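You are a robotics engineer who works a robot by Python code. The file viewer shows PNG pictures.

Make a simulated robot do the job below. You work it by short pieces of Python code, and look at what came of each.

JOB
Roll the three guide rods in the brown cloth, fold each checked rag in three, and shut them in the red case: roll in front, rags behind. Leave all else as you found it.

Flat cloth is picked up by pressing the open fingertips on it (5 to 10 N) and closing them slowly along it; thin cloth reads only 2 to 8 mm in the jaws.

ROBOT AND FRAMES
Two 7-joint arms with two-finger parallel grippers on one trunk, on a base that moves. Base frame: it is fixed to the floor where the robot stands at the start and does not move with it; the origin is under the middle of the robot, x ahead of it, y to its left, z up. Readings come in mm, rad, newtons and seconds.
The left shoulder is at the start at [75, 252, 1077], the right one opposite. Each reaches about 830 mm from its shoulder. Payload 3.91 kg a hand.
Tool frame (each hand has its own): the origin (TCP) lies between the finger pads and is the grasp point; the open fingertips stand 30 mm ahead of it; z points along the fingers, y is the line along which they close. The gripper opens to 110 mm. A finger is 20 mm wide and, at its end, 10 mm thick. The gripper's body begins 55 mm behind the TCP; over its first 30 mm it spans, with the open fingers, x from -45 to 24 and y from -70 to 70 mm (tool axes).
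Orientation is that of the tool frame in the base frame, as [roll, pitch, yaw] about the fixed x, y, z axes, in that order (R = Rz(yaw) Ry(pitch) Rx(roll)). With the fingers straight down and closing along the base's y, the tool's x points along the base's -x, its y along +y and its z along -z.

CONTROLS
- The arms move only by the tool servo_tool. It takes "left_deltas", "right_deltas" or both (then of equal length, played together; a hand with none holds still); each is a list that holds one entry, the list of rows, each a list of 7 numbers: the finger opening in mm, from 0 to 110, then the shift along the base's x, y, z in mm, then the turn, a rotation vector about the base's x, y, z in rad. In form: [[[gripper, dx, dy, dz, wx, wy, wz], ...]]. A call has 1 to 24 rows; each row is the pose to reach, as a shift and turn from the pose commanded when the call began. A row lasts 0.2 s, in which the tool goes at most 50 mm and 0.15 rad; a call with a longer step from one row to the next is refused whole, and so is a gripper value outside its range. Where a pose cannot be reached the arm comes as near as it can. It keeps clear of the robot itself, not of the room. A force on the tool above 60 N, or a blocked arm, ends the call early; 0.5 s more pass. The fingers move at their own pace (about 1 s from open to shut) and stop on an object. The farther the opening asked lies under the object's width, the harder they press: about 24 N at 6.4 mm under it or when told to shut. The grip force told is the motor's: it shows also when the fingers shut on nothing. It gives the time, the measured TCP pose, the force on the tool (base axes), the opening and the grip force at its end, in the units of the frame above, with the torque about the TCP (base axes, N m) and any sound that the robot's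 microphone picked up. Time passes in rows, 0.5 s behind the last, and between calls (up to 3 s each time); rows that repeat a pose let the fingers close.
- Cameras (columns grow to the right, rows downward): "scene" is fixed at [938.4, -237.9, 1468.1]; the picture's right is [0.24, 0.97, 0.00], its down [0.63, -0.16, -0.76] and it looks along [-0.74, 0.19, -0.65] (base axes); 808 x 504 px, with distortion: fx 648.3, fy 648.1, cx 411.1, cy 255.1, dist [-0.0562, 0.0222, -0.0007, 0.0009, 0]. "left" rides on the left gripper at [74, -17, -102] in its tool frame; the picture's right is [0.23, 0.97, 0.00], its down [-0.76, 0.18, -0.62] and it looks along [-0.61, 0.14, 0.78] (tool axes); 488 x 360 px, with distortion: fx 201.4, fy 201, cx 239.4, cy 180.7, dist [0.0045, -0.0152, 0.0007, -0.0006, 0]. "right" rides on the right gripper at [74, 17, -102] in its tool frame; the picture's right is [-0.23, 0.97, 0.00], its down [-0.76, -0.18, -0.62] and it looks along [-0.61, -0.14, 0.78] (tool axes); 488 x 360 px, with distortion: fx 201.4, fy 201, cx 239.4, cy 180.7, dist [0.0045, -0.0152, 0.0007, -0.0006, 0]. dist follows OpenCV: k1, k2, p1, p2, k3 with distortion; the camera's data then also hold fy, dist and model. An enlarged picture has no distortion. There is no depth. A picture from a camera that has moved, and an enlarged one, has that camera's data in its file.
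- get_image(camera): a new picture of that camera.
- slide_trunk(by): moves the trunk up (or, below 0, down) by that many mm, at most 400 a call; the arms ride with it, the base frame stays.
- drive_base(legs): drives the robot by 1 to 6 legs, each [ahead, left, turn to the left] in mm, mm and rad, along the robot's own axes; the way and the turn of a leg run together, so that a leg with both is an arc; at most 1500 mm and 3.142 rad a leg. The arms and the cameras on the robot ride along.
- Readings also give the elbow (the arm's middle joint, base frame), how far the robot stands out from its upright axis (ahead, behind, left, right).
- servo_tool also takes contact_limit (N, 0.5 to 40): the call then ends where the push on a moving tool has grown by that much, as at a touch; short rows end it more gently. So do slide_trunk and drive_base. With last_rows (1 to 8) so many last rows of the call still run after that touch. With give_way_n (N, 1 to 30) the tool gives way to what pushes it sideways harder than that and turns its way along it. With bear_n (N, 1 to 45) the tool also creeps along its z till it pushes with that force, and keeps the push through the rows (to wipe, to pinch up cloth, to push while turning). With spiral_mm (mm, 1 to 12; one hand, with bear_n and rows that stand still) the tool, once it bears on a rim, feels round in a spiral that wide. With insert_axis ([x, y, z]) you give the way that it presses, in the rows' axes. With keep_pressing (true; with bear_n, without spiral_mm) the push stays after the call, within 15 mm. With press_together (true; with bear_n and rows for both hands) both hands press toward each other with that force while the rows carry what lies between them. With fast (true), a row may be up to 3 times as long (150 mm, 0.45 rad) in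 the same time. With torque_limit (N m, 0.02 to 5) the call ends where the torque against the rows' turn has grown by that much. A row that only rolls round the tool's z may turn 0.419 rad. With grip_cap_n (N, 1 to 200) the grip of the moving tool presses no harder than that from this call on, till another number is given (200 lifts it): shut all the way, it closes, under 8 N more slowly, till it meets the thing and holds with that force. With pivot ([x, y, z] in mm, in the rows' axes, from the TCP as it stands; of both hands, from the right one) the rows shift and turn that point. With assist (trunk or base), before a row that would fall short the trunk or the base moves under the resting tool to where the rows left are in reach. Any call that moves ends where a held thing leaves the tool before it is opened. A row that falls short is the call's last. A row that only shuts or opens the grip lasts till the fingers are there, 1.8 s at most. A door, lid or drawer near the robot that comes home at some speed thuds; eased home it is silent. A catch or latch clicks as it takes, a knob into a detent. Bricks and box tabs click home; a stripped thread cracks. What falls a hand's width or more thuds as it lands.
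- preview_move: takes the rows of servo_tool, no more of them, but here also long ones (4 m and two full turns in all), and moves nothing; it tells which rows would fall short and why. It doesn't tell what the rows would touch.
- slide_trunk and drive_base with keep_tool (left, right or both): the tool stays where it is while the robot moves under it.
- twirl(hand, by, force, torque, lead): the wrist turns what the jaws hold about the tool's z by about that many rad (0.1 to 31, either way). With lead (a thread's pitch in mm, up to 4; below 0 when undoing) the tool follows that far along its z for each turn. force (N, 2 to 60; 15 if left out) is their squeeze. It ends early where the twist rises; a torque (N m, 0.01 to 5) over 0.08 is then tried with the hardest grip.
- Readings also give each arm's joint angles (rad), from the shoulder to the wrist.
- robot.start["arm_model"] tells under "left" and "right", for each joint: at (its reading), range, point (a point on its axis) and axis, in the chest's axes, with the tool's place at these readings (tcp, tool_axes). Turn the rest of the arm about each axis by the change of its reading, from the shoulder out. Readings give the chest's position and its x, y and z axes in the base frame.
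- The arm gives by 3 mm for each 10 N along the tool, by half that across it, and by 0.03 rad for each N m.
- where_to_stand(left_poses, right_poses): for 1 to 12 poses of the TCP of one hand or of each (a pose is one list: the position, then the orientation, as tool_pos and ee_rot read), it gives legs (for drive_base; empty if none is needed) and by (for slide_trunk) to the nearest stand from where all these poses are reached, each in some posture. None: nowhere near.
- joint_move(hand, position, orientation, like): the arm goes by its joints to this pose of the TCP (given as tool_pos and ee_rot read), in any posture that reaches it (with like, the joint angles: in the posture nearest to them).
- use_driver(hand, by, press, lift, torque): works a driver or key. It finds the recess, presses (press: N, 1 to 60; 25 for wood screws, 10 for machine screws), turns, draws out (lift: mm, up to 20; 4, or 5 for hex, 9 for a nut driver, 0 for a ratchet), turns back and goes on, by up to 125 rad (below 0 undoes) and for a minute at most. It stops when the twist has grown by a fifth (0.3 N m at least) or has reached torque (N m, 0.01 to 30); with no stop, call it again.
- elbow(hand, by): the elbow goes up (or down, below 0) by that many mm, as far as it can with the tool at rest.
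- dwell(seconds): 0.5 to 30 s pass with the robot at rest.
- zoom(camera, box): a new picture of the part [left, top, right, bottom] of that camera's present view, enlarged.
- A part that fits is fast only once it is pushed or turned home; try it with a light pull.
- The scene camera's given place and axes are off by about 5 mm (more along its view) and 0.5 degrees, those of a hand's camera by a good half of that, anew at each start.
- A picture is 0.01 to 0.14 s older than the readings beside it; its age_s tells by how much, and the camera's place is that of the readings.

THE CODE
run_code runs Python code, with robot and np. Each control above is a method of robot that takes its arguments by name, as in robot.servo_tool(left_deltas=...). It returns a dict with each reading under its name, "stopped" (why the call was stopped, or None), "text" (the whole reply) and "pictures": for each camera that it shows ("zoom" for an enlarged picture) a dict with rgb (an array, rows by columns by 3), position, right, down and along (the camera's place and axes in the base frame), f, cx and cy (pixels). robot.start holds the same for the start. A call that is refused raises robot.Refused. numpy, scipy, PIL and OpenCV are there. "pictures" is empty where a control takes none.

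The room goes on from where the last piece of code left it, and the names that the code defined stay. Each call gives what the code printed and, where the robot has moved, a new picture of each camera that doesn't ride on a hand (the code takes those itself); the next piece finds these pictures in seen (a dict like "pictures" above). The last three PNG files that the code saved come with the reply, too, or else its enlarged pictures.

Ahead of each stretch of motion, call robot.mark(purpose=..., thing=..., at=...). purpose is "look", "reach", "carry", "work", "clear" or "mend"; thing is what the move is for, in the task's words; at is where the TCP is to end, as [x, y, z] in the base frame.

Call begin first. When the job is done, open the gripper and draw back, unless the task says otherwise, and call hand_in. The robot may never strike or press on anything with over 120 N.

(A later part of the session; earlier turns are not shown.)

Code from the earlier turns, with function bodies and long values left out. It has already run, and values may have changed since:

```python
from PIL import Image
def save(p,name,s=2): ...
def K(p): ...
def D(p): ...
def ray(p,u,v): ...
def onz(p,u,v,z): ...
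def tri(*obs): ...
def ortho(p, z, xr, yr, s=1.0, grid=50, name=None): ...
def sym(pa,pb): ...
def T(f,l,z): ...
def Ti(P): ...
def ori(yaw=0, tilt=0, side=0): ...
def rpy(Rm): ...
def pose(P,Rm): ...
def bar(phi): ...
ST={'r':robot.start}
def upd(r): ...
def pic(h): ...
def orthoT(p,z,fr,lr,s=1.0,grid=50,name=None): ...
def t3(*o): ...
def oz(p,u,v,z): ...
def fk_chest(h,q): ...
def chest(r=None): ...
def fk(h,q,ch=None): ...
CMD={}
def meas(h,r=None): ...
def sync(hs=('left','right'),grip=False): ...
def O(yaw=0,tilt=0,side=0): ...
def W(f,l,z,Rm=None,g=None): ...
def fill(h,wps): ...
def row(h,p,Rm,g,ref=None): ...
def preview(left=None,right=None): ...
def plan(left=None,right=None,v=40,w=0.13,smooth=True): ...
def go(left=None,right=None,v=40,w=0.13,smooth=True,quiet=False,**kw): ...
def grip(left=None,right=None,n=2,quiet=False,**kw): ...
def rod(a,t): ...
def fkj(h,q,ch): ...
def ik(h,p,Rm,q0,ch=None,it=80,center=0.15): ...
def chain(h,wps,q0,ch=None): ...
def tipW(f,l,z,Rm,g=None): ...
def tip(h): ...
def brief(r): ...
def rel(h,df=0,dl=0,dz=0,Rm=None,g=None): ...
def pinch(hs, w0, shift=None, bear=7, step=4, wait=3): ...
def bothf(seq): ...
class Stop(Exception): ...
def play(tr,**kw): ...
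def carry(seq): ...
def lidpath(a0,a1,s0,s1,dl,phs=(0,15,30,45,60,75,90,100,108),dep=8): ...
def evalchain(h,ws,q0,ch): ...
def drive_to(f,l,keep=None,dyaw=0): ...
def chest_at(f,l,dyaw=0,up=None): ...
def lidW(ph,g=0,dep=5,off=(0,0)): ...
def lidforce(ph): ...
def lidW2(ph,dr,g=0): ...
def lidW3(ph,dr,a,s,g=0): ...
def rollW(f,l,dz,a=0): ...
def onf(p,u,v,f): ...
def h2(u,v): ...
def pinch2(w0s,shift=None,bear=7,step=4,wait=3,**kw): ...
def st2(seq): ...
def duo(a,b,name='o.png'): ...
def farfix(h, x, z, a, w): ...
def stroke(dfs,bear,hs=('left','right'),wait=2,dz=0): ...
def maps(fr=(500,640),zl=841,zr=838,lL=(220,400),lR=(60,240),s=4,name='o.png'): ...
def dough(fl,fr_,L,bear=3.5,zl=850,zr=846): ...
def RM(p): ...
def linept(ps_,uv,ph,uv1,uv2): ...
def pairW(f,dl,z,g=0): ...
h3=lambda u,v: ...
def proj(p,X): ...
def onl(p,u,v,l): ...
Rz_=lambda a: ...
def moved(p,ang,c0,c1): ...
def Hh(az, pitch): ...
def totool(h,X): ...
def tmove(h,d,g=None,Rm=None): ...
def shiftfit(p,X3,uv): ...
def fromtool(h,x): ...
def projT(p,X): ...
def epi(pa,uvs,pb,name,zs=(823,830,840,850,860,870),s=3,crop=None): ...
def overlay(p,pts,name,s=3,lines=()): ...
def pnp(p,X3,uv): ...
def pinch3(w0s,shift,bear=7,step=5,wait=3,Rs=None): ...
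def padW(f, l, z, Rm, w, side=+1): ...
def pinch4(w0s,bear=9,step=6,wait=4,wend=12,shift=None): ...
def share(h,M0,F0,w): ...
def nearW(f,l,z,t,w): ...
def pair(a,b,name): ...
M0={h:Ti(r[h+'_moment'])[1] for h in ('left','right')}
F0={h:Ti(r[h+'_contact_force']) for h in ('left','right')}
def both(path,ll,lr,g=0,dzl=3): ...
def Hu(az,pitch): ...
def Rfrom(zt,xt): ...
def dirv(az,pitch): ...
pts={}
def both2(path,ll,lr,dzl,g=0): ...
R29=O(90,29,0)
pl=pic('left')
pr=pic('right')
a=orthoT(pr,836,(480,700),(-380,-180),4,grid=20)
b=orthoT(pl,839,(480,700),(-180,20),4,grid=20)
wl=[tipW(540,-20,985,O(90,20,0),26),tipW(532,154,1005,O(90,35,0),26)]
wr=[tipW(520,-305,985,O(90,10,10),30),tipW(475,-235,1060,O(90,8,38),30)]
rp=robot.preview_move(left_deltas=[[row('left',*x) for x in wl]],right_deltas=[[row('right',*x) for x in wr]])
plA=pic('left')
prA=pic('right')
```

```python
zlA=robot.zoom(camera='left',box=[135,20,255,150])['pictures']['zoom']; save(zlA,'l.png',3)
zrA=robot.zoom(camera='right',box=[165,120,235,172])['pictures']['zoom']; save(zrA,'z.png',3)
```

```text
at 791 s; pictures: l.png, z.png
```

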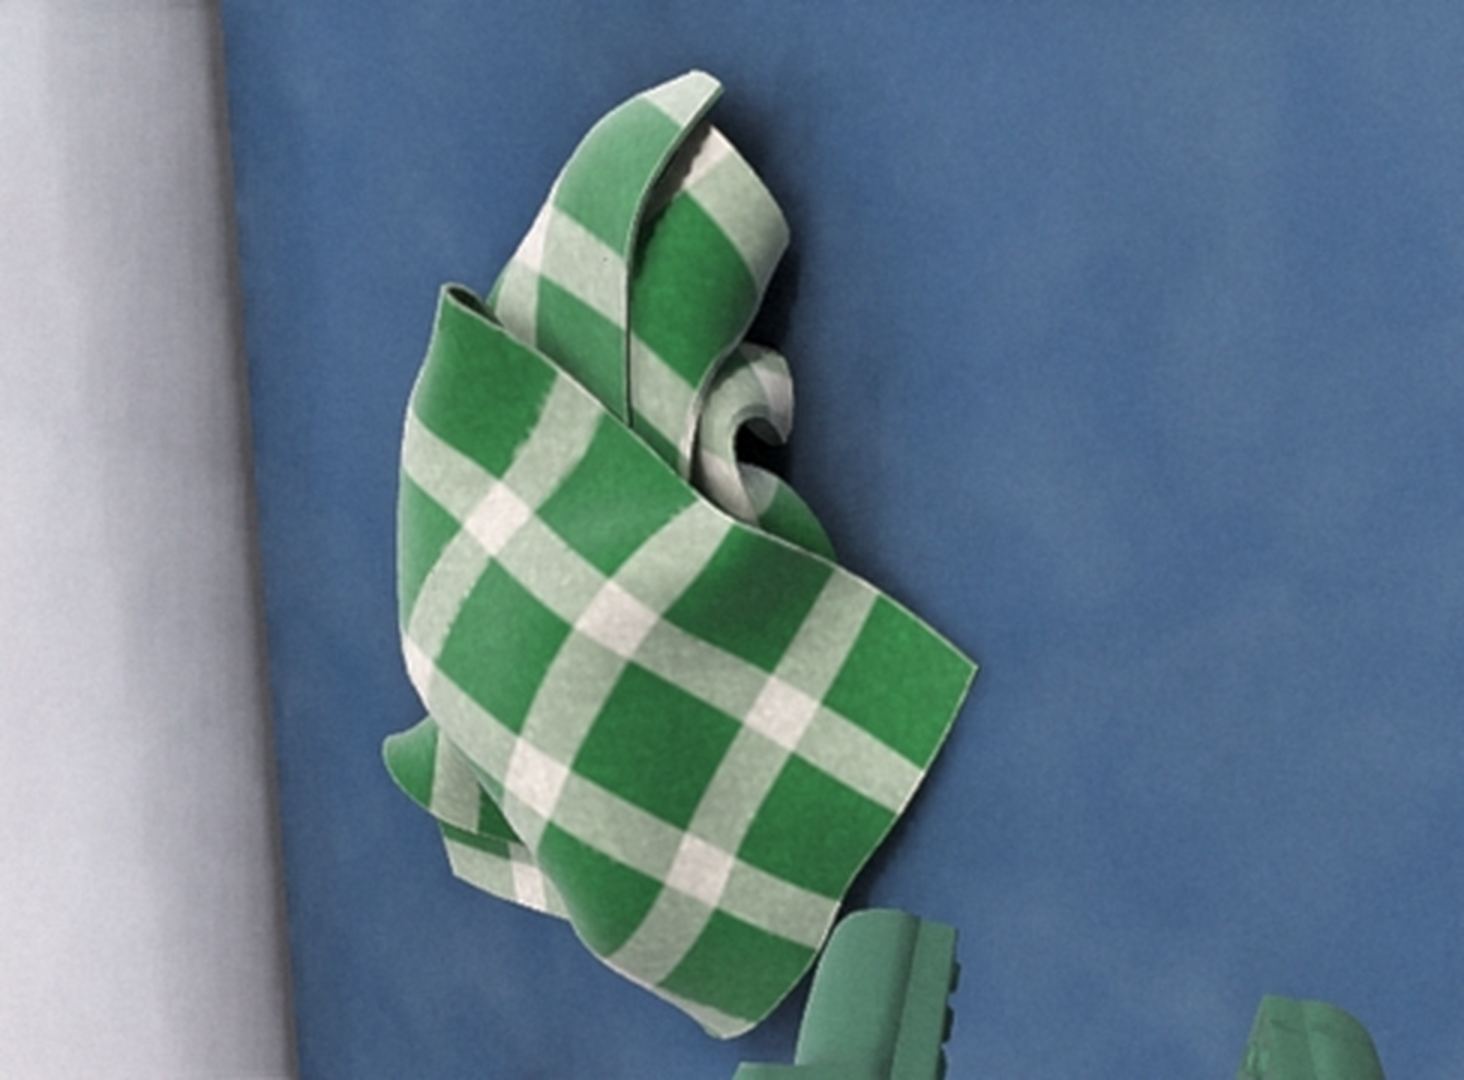

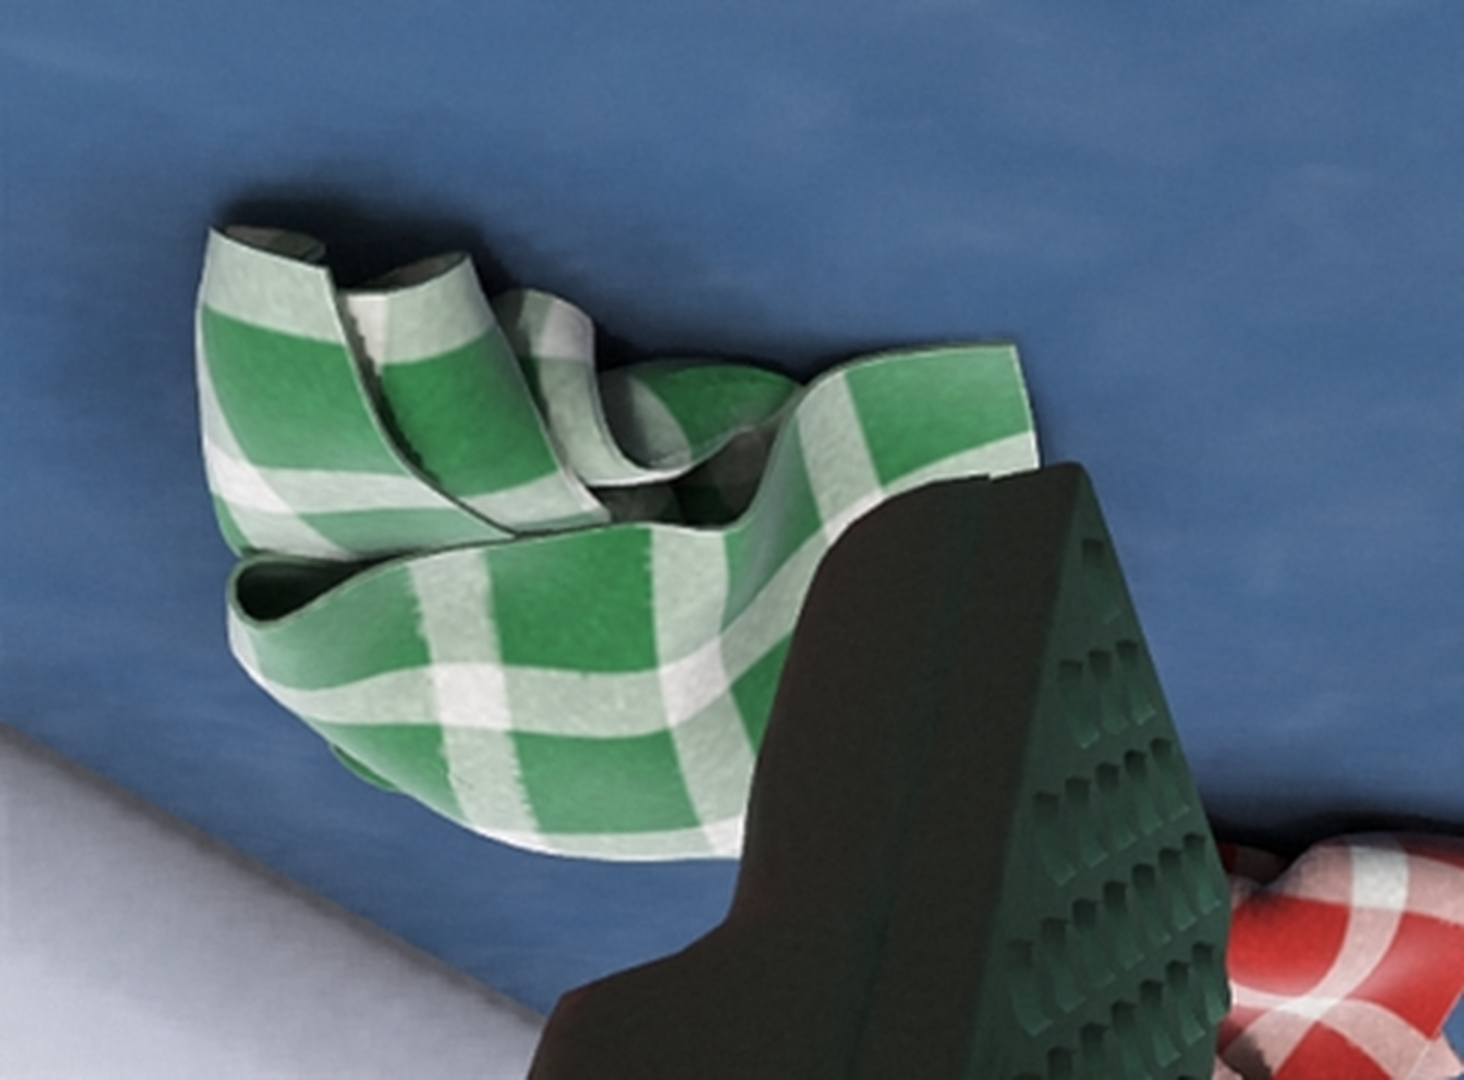

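```python
for nm,a,b in [('top corner',(978,665),(1016,346)),('e1 st1a',(876,597),(846,371)),('e1 st1b',(836,566),(798,395)),('e1 st2a',(735,523),(724,528)),('e1 st2b',(698,497),(651,524)),('e1 st3a',(600,410),(487,542)),('e2 st1',(922,773),(1033,432)),
               ('R corner',(722,88),(328,268)),('R bend',(697,71),(212,228)),('R st',(686,125),(345,335)),('R st2a',(627,262),(410,470)),('R st2b',(630,330),(465,510)),('fold nose',(790,235),(470,255)),('under',(708,125),(345,295))]:
    print(nm,t3((zlA,*h3(*a)),(zrA,*h3(*b))))
```

```text
top corner (array([784.1, 452.7, 828.5]), [2.8, 2.8])
e1 st1a (array([811. , 447.9, 831.1]), [3.2, 3.2])
e1 st1b (array([817.5, 443.5, 836.6]), [3.8, 3.8])
e1 st2a (array([825.6, 436.2, 860.3]), [3.0, 3.0])
e1 st2b (array([837.6, 435.2, 858.5]), [3.2, 3.2])
e1 st3a (array([861.1, 426.2, 862.6]), [4.0, 4.0])
e2 st1 (array([792.1, 479.2, 830.7]), [2.8, 2.8])
R corner (array([854.2, 368.9, 844. ]), [3.3, 3.3])
R bend (array([872.2, 368.6, 834.2]), [2.3, 2.3])
R st (array([855.4, 375.7, 851.1]), [3.4, 3.4])
R st2a (array([858.1, 399.2, 861.5]), [3.2, 3.2])
R st2b (array([854.7, 409.8, 863.7]), [2.7, 2.7])
fold nose (array([843.5, 389.3, 833.7]), [3.0, 3.0])
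under (array([855.4, 375.1, 845.3]), [3.5, 3.5])
at 791 s; pictures: none, as the robot has not moved
```

```python
q0=ST['r']['left_joint angles']
for y in (158,230,250):
    print(y); chain('left',[tipW(720,440,930,O((90+y)/2,15,0),40),tipW(770,460,870,O(y,4,0),40),tipW(800,466,828,O(y,0,0),40)],q0)
for px in [(978,665),(922,773),(897,812),(840,903),(815,950),(876,597),(836,566),(778,712),(700,868)]:
    print(px,oz(zlA,*h3(*px),829.5))
```

```text
158
   [712. 440. 959.] [ 1.58  0.58 -1.71  1.7  -1.97  1.28  0.24] err 0 margin 0.73 [ 515.  703. 1207.]
   [768. 460. 900.] [ 1.48  0.42 -1.67  1.19 -1.76  1.25  0.44] err 0 margin 0.75 [ 530.  653. 1175.]
   [800. 466. 858.] [ 1.4   0.23 -1.63  0.74 -1.69  1.25  0.16] err 0 margin 0.63 [ 536.  592. 1148.]
230
   [712. 440. 959.] [ 1.58  0.58 -1.7   1.7  -1.98  1.28  0.87] err 0 margin 0.73 [ 515.  703. 1206.]
   [768. 460. 900.] [ 1.48  0.42 -1.66  1.19 -1.77  1.26  1.7 ] err 0 margin 0.75 [ 529.  653. 1174.]
   [800. 466. 858.] [ 1.4   0.23 -1.63  0.74 -1.69  1.25  1.42] err 0 margin 0.63 [ 536.  592. 1147.]
250
   [712. 440. 959.] [ 1.57  0.58 -1.7   1.7  -1.98  1.28  1.04] err 0 margin 0.73 [ 515.  703. 1206.]
   [768. 460. 900.] [ 1.47  0.42 -1.65  1.19 -1.78  1.27  2.05] err 0 margin 0.74 [ 529.  654. 1172.]
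   [800. 466. 858.] [ 1.4   0.23 -1.62  0.74 -1.7   1.25  1.77] err 0 margin 0.63 [ 536.  592. 1147.]
(978, 665) [786.8 452.7 829.5]
(922, 773) [796.4 480.3 829.5]
(897, 812) [801.4 491.7 829.5]
(840, 903) [813.7 520.  829.5]
(815, 950) [819.3 535.3 829.5]
(876, 597) [816.4 449.  829.5]
(836, 566) [828.5 446.7 829.5]
(778, 712) [840.1 483.4 829.5]
(700, 868) [859.8 531.4 829.5]
at 791 s; pictures: none, as the robot has not moved
```

```python
Rp=O(250,1.5,0)
wl=[tipW(735,445,930,O(175,15,0),38),padW(812,464,872,O(240,4,0),38),padW(818.6,462,856,Rp,38)]
r=go(left=wl,v=[30,25,12],w=0.14)
M0['left']=Ti(r['left_moment'])[1]; F0['left']=Ti(r['left_contact_force'])
zl=robot.zoom(camera='left',box=[150,30,330,200])['pictures']['zoom']; save(zl,'l.png',3)
pl=pic('left'); orthoT(pl,828,(750,880),(420,550),7,grid=10,name='o.png')
```

```text
t=795.6 left: T[800.6 469.7 885.3] tip[801.4 469.7 855.3] w=37.8 g=0.1 F=[-1.   0.6  1.2] q=[1.44, 0.3, -1.6, 0.89, -1.73, 1.29, 1.85] el=[ 537.  616. 1159.]
   right: T[ 581.2    6.9 1082.4] tip[ 585.5   25.1 1058.9] w=30.0 g=0.0 F=[ 0.   0.  -0.1] q=[1.3, 1.41, -1.18, 2.11, 1.95, -1.06, -0.95] el=[ 297. -279. 1230.]
at 796 s; pictures: scene, l.png, o.png
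```

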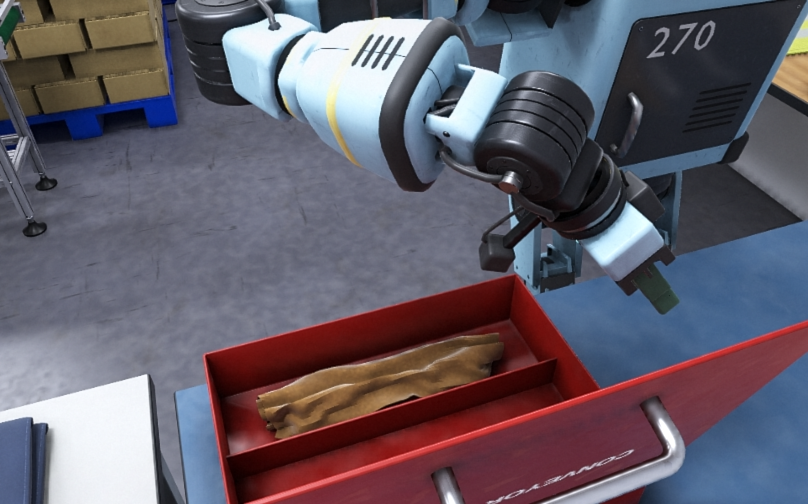

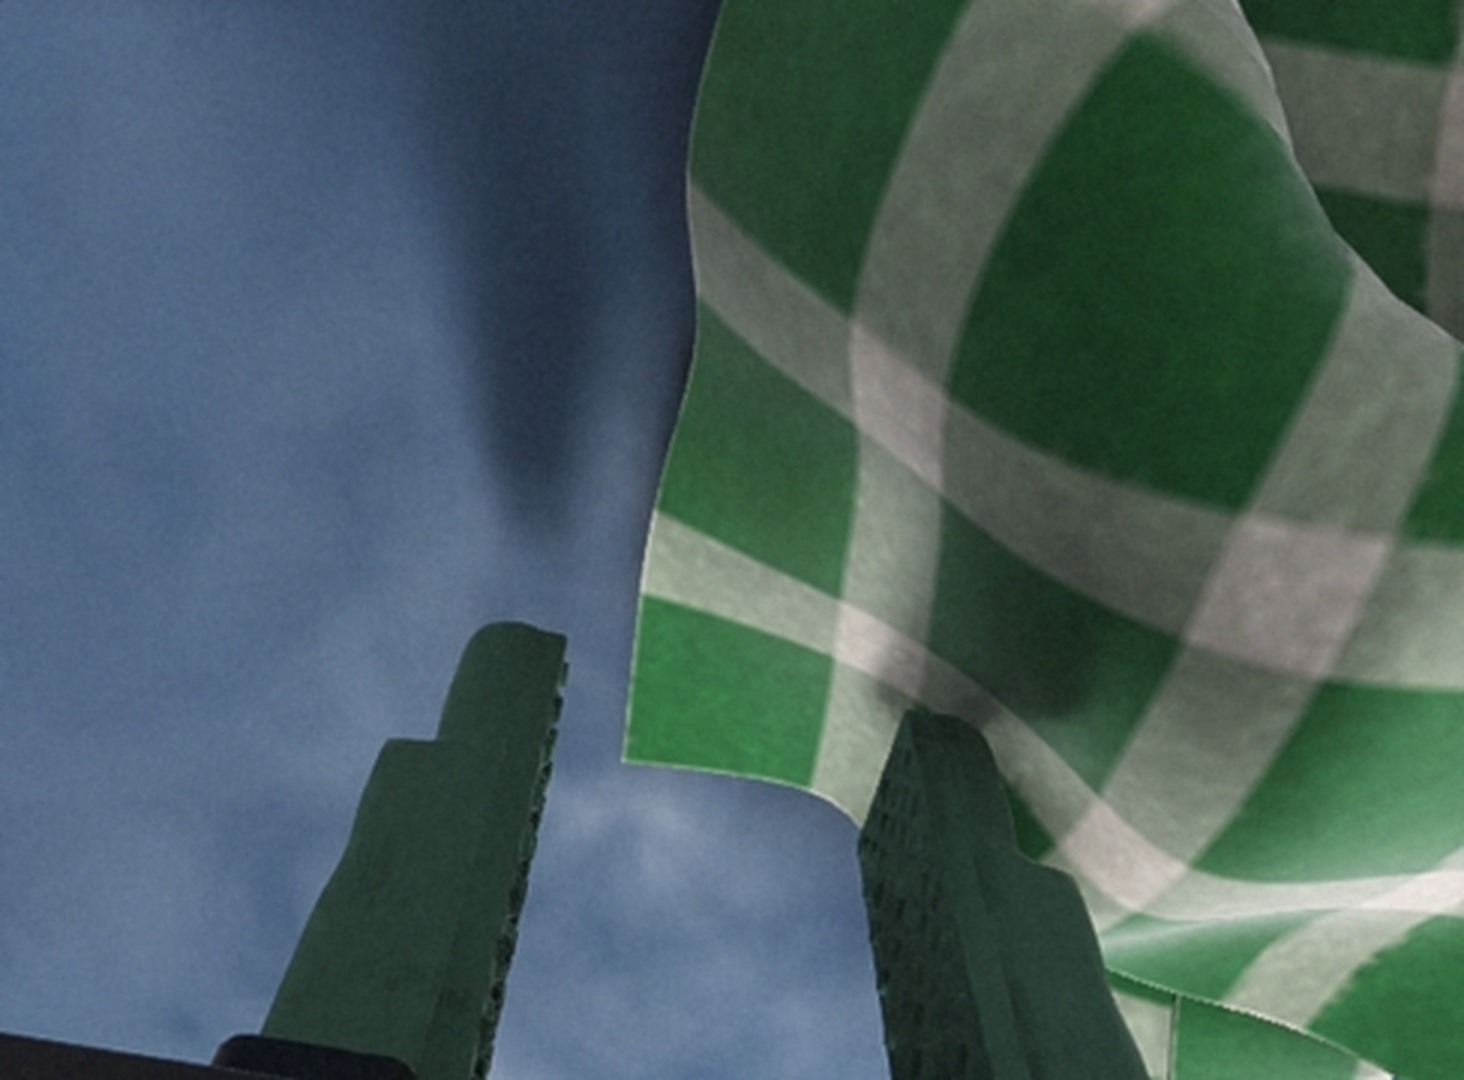

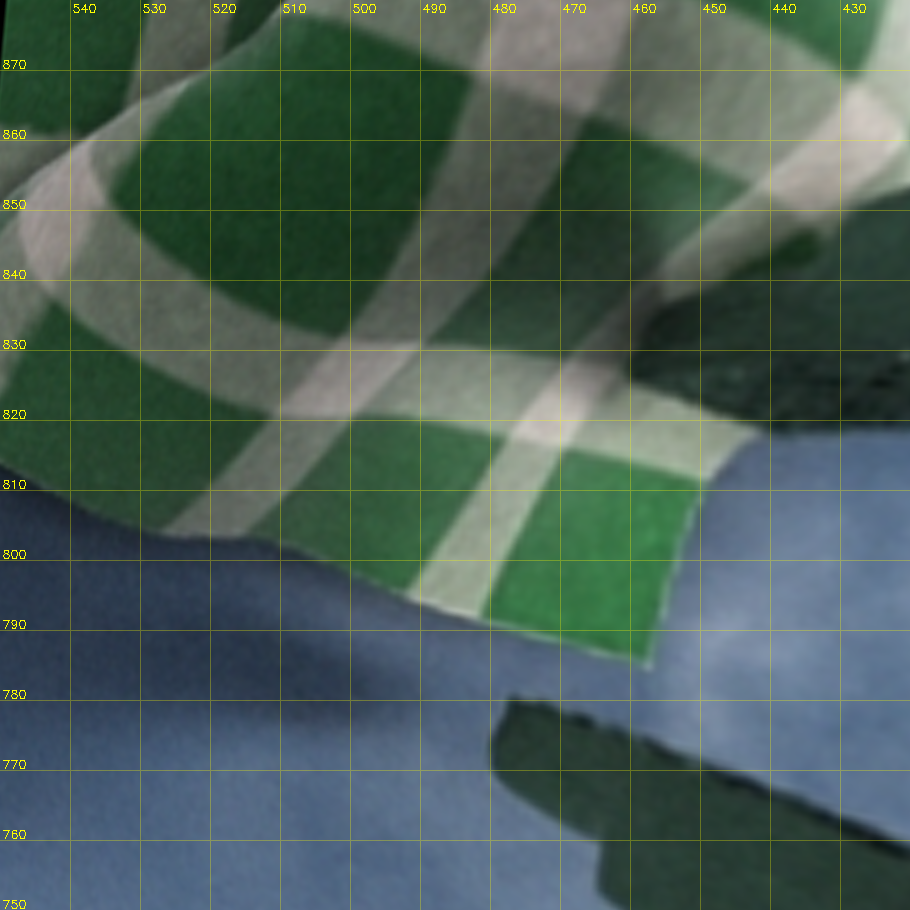

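```python
r=go(left=[padW(815.5,466.5,838,Rp,37),padW(815.5,466.5,829,Rp,37)],v=[9,6],quiet=True)
r=play({'left':[CMD['left']]*4},bear_n=7,keep_pressing=True,grip_cap_n=200); brief(r)
share('left',M0['left'],F0['left'],37)
zl=robot.zoom(camera='left',box=[170,60,330,190])['pictures']['zoom']; save(zl,'l.png',2)
```

```text
t=798.0 left: T[798.5 474.4 858.1] tip[799.5 474.4 828.1] w=37.5 g=0.0 F=[-2.   1.1  7.3] q=[1.4, 0.28, -1.61, 0.83, -1.75, 1.24, 1.82] el=[ 534.  610. 1145.]
   right: T[ 580.9    7.1 1082. ] tip[ 585.2   25.3 1058.5] w=30.0 g=0.0 F=[ 0.2 -0.  -0.2] q=[1.3, 1.41, -1.18, 2.11, 1.95, -1.06, -0.95] el=[ 297. -279. 1230.]
left Fz 6.1 rf 16.3 far share 0.86
at 798 s; pictures: scene, l.png
```

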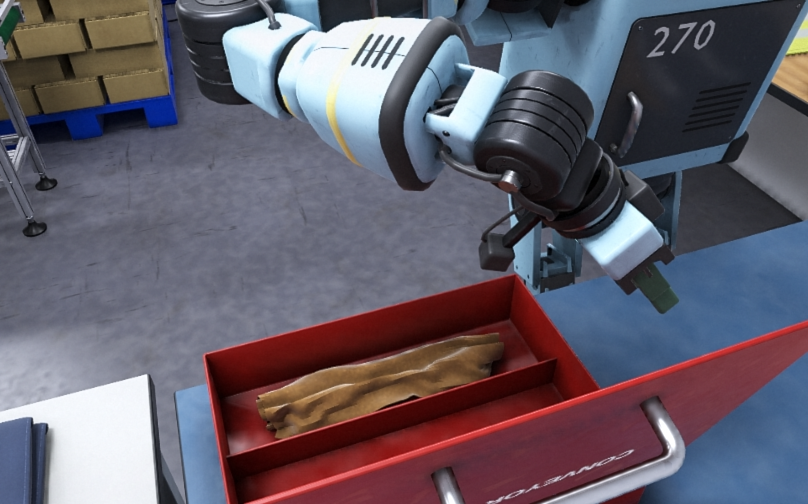

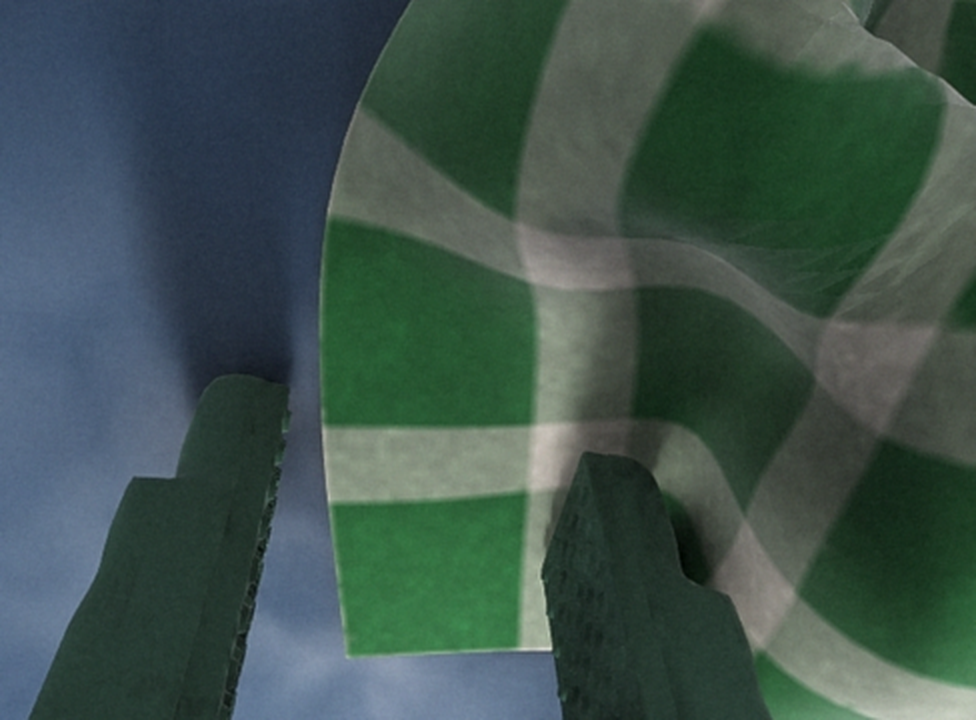

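```python
tr={'left':[padW(781.5,480.9,827.3,Rp,w,side=-1) for w in (33,28,23,18,13,13)]}
r=play(tr,bear_n=6); brief(r)
zl=robot.zoom(camera='left',box=[170,60,330,190])['pictures']['zoom']; save(zl,'l0.png',2)
pL=meas('left')[0]
r=play({'left':[(pL+T(-4,1.5,1.5),Rp,0.0)]*2},grip_cap_n=30); brief(r)
zl=robot.zoom(camera='left',box=[170,60,330,190])['pictures']['zoom']; save(zl,'l.png',2)
```

```text
t=799.4 left: T[787.5 477.5 858.4] tip[788.2 477.6 828.4] w=12.2 g=1.1 F=[0.5 0.3 5.8] q=[1.4, 0.32, -1.61, 0.92, -1.75, 1.25, 1.86] el=[ 531.  625. 1146.]
   right: T[ 581.3    7.1 1082.2] tip[ 585.6   25.2 1058.7] w=30.0 g=0.0 F=[ 0.2 -0.  -0.1] q=[1.3, 1.41, -1.18, 2.11, 1.95, -1.06, -0.95] el=[ 297. -279. 1230.]
t=800.0 left: T[782.8 479.9 858.6] tip[783.5 479.7 828.6] w=3.2 g=2.5 F=[-0.6 -0.   3.5] q=[1.39, 0.35, -1.61, 0.96, -1.76, 1.24, 1.87] el=[ 529.  633. 1146.]
   right: T[ 581.3    7.2 1082.4] tip[ 585.6   25.3 1058.9] w=30.0 g=0.1 F=[-0.1  0.1 -0.2] q=[1.3, 1.41, -1.18, 2.11, 1.95, -1.06, -0.95] el=[ 297. -279. 1230.]
at 800 s; pictures: scene, l0.png, l.png
```

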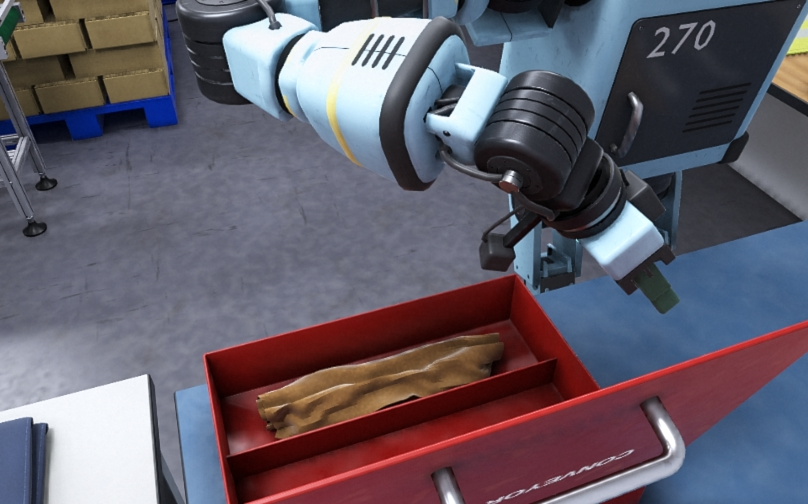

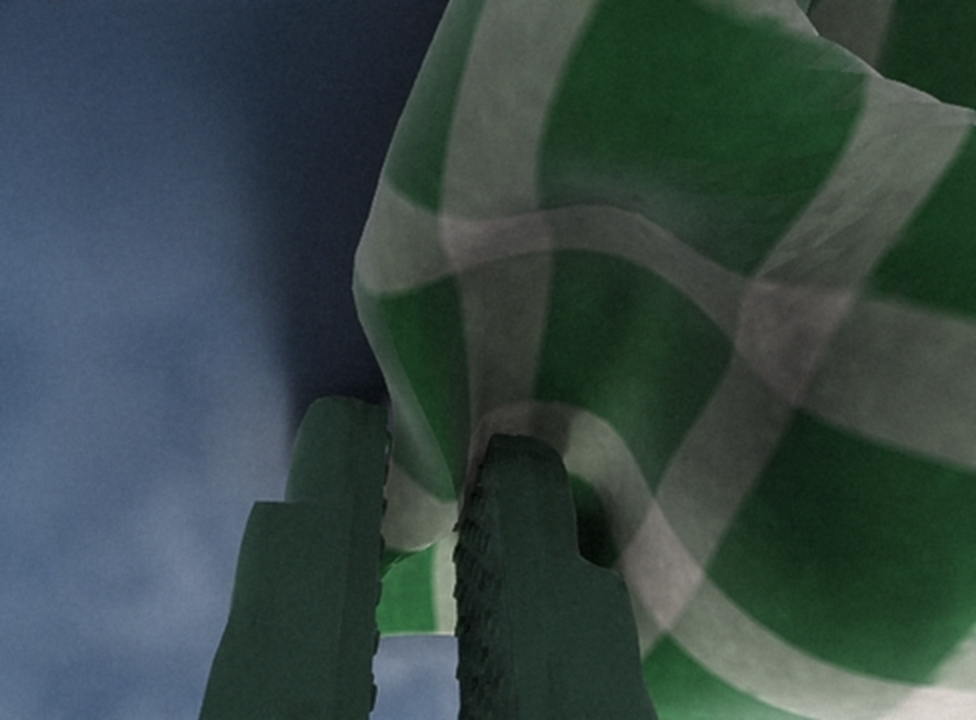

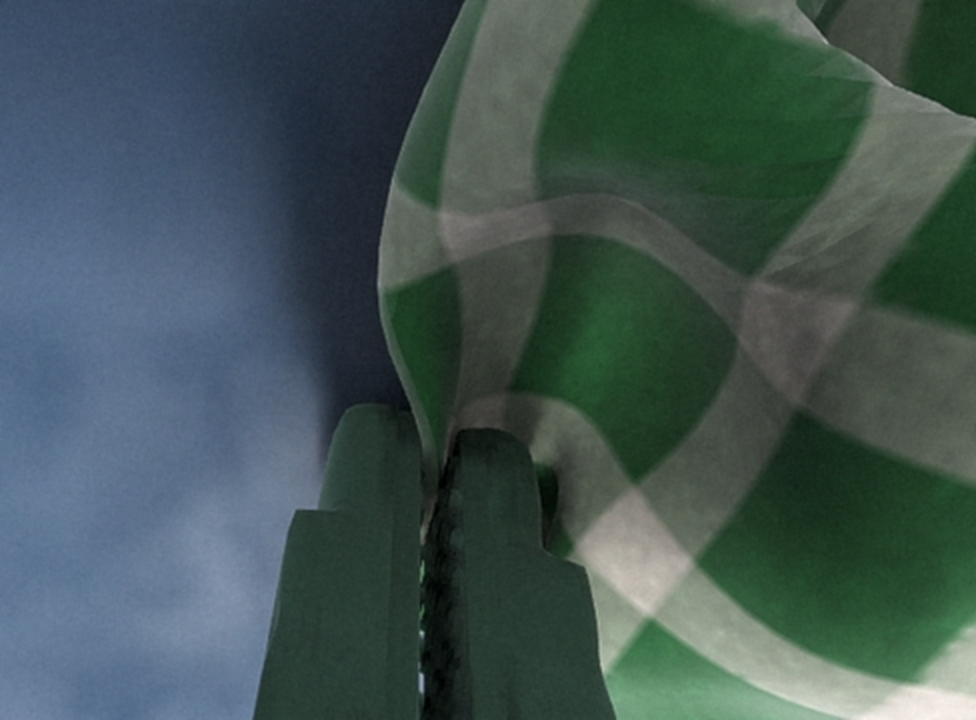

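```python
r=play({'left':[(CMD['left'][0]+T(0,0,1),Rp,0.0),(CMD['left'][0]+T(0,0,4),Rp,0.0)]},grip_cap_n=200); brief(r)
assert r['left_grasp_force']>12
robot.mark(purpose='work',thing='green checked rag (lift by a corner to open it out)',at=T(665,260,1355).tolist())
wl=[tipW(778,470,900,O(240,4,0),0),tipW(745,410,1080,O(185,10,-3),0),tipW(695,310,1260,O(120,10,-6),0),tipW(672,255,1328,O(85,8,-8),0)]
wr=[tipW(585,25,1058,O(90,8,45),30),tipW(590,35,1060,O(89,5,58),30),tipW(595,45,1062,O(88,2,70),30),tipW(600,50,1065,Hu(88,12),30)]
rp=robot.preview_move(left_deltas=[[row('left',*x) for x in wl]],right_deltas=[[row('right',*x) for x in wr]]); print(rp['text'])
assert 'every row is in reach' in rp['text']
r=go(left=wl,right=wr,v=[16,30,34,25],w=0.14)
pl=pic('left'); pr=pic('right'); pair(pl,pr,'d.png')
```

```text
t=801.5 left: T[782.2 479.  861.4] tip[782.8 478.9 831.4] w=2.4 g=24.1 F=[-0.8  0.7  1.2] q=[1.4, 0.35, -1.61, 0.97, -1.76, 1.25, 1.88] el=[ 529.  635. 1148.]
   right: T[ 581.1    7.1 1082.4] tip[ 585.4   25.3 1058.9] w=30.0 g=0.0 F=[ 0.   0.  -0.2] q=[1.3, 1.41, -1.18, 2.11, 1.95, -1.06, -0.95] el=[ 297. -279. 1230.]
every row is in reach
t=806.8 left: T[ 666.   258.8 1354.8] tip[ 670.4  254.7 1325.4] w=2.4 g=23.6 F=[-0.9  0.7  1.1] q=[2.19, 0.06, -1.32, 1.15, -1.32, 1.81, -0.44] el=[ 519.  537. 1408.]
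   right: T[ 599.7   22.3 1071.7] tip[ 600.6   51.6 1065.4] w=30.0 g=0.0 F=[-0.2  0.   0.2] q=[0.99, 1.3, -1.12, 1.78, 2.78, -1.05, -1.7] el=[ 313. -269. 1185.]
at 807 s; pictures: scene, d.png
```

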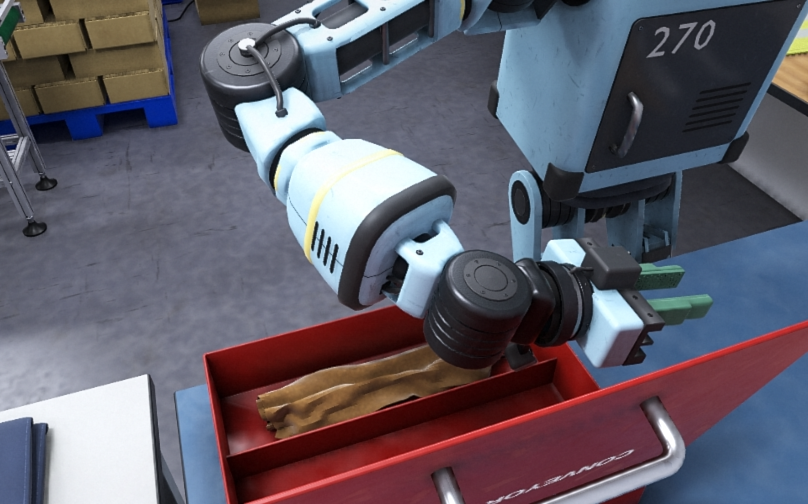

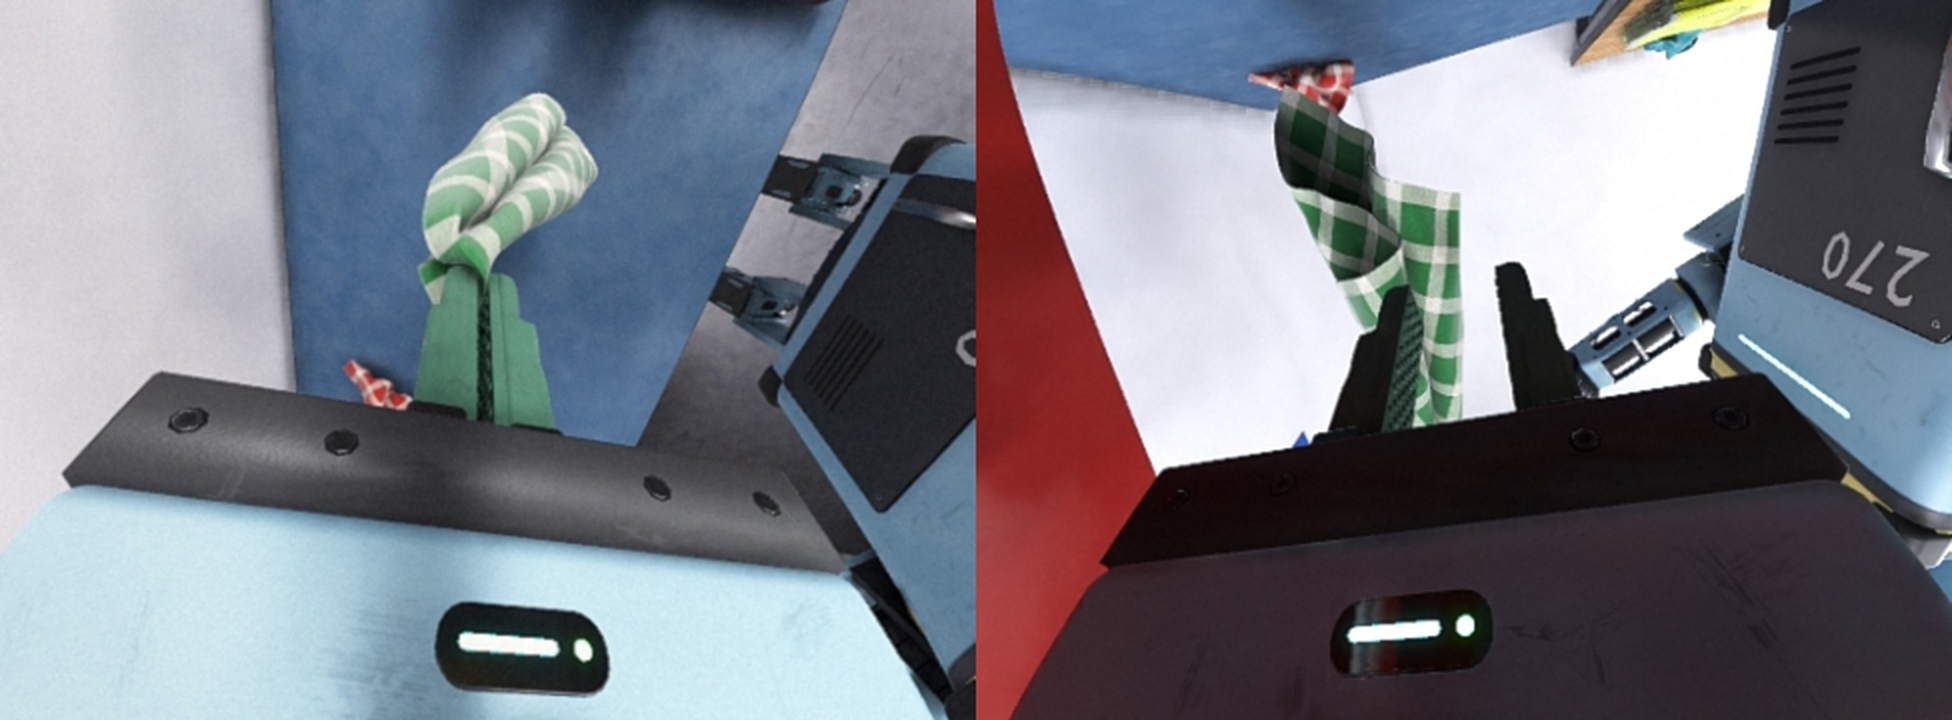

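```python
robot.mark(purpose='carry',thing='green checked rag',at=T(560,0,1355).tolist())
r=drive_to(102,39); CMD['left']=(CMD['left'][0],CMD['left'][1],0.0)
r=upd(robot.dwell(seconds=1.0))
zr=robot.zoom(camera='right',box=[120,20,320,215])['pictures']['zoom']; save(zr,'z.png',3)
zs=robot.zoom(camera='scene',box=[450,0,808,420])['pictures']['zoom']; save(zs,'s.png',2)
zl=robot.zoom(camera='left',box=[185,30,325,170])['pictures']['zoom']; save(zl,'l.png',2)
```

```text
base [105.  38.] 0.097 stopped: None
t=810.7 left: T[5.5810e+02 1.1000e+00 1.3547e+03] tip[ 562.4   -2.9 1325.3] w=2.4 g=24.2 F=[-1.   0.3  1. ] q=[2.18, 0.05, -1.32, 1.15, -1.33, 1.81, -0.44] el=[ 411.  279. 1408.]
   right: T[ 491.9 -236.  1071.7] tip[ 492.9 -206.7 1065.4] w=30.0 g=0.1 F=[ 0.4 -0.3 -0.2] q=[0.99, 1.3, -1.12, 1.78, 2.78, -1.05, -1.7] el=[ 205. -527. 1185.]
at 813 s; pictures: scene, z.png, s.png, l.png
```

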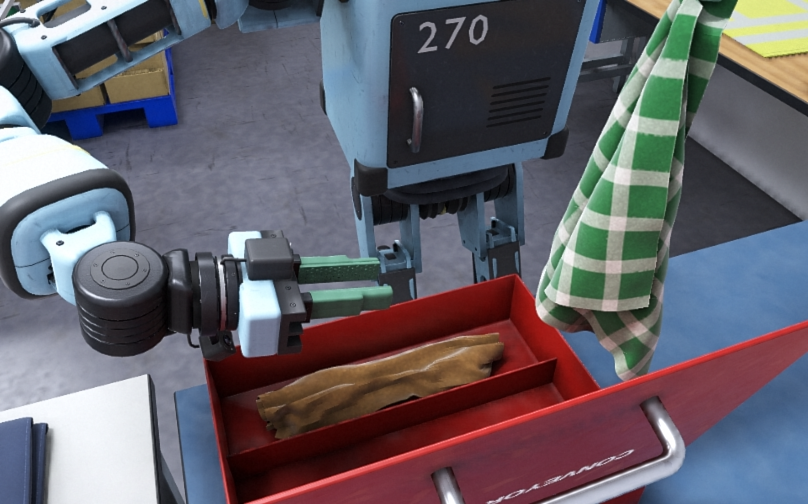

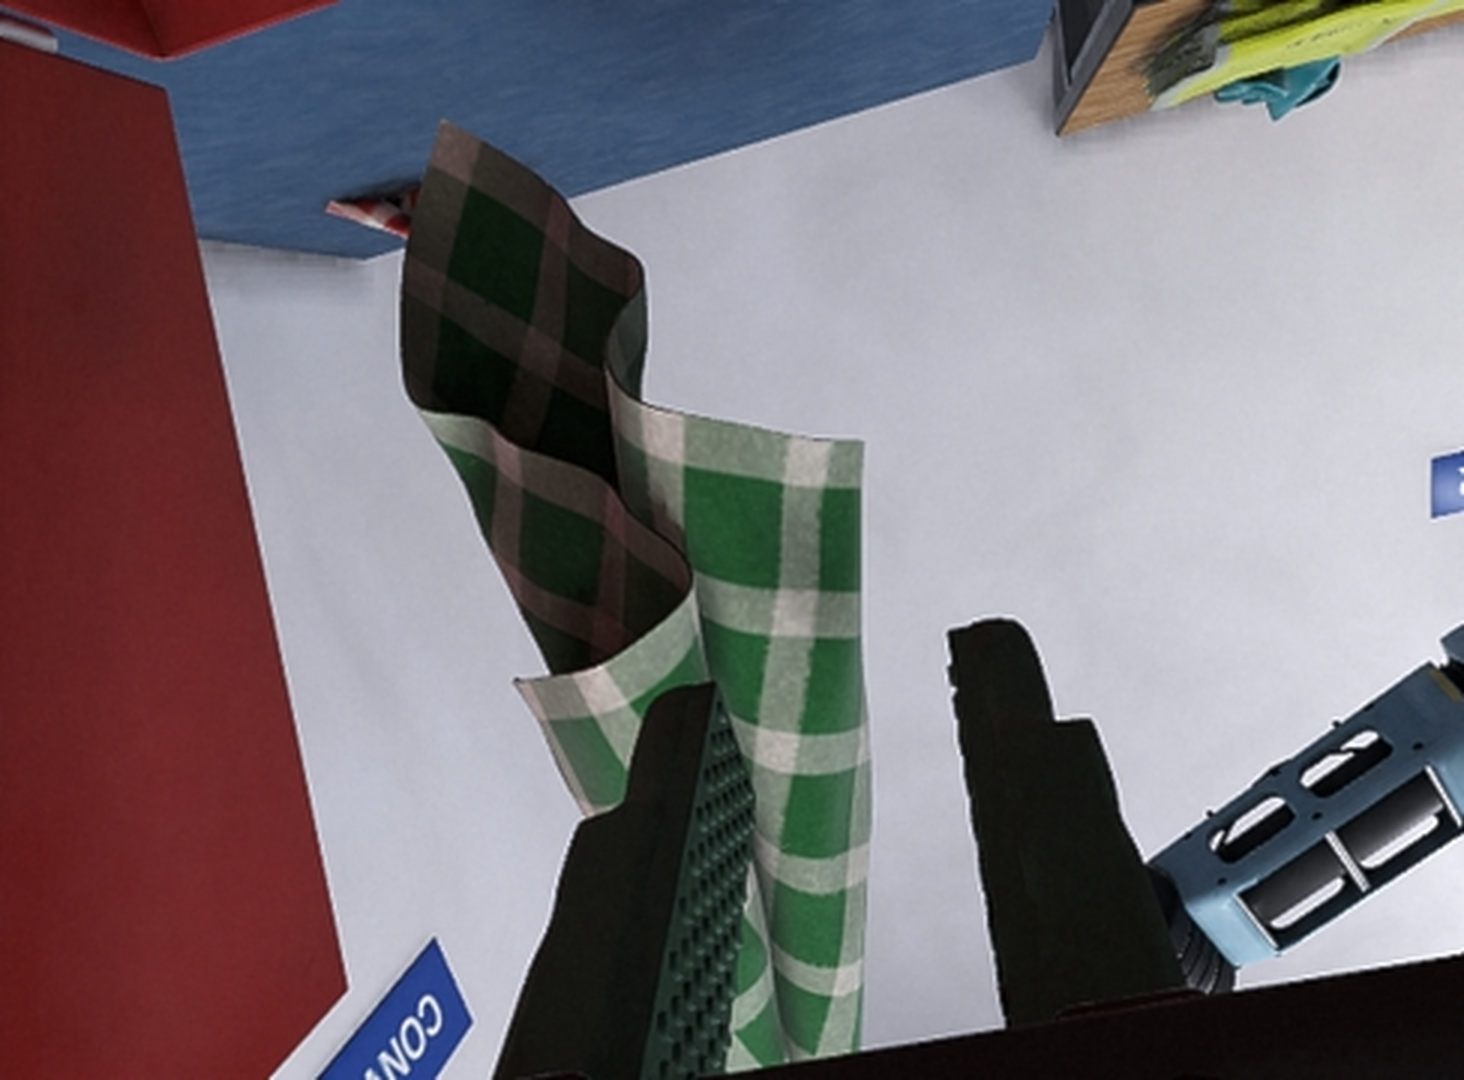

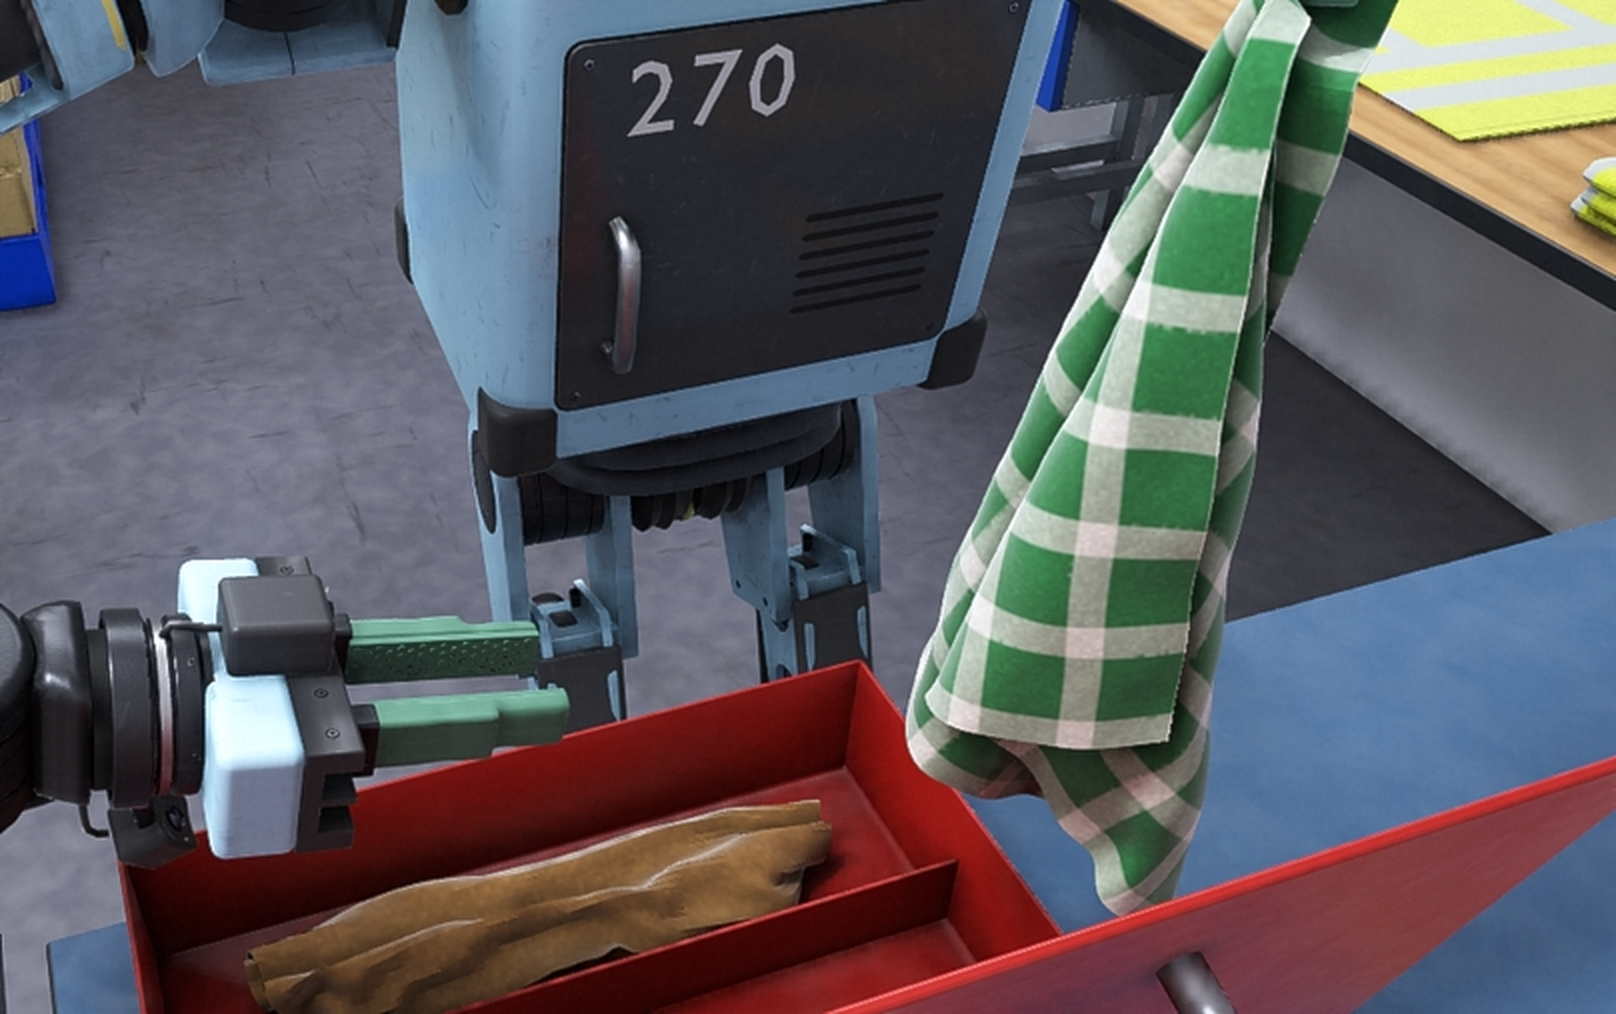

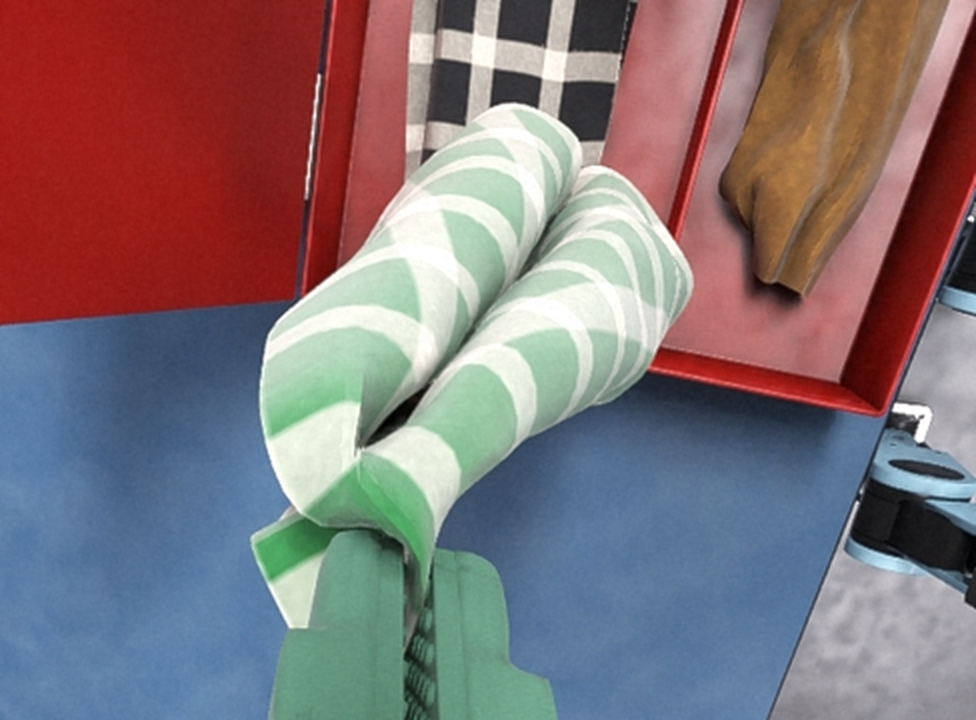

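```python
for nm,a,b in [('corner',(515,680),(1168,742)),('st1',(590,669),(1076,748)),('edge band',(535,722),(1172,710)),('st2',(688,600),(960,730)),('edge st',(585,812),(1186,640))]:
    pts[nm],e=t3((zr,*h3(*a)),(zs,*h2(*b))); print(nm,pts[nm],e)
for y in (-25,-40):
    chain('left',[tipW(575,-10,1322,O(30,5,-9),0),tipW(580,-15,1315,O(y,0,-10),0)],ST['r']['left_joint angles'])
```

```text
corner [ 619.6  -20.8 1088.3] [1.3, 1.3]
st1 [ 593.9  -41.3 1080. ] [9.8, 9.8]
edge band [ 617.6  -21.8 1102.4] [1.3, 1.3]
st2 [ 554.5  -64.2 1062. ] [11.1, 11.1]
edge st [ 613.1  -22.5 1133.6] [3.3, 3.3]
   [ 572.   -5. 1352.] [ 2.37  0.02 -1.71  1.02 -0.95  1.62 -1.58] err 0 margin 0.38 [ 384.  265. 1451.]
   [ 580.  -10. 1345.] [ 2.31 -0.03 -1.67  0.88 -0.93  1.7  -2.59] err 0 margin 0.31 [ 393.  249. 1434.]
   [ 572.   -5. 1352.] [ 2.37  0.02 -1.71  1.02 -0.95  1.62 -1.58] err 0 margin 0.38 [ 384.  265. 1451.]
   [ 580.  -10. 1345.] [ 2.24 -0.03 -1.51  0.88 -1.09  1.77 -2.81] err 0 margin 0.19 [ 403.  249. 1417.]
at 813 s; pictures: none, as the robot has not moved
```

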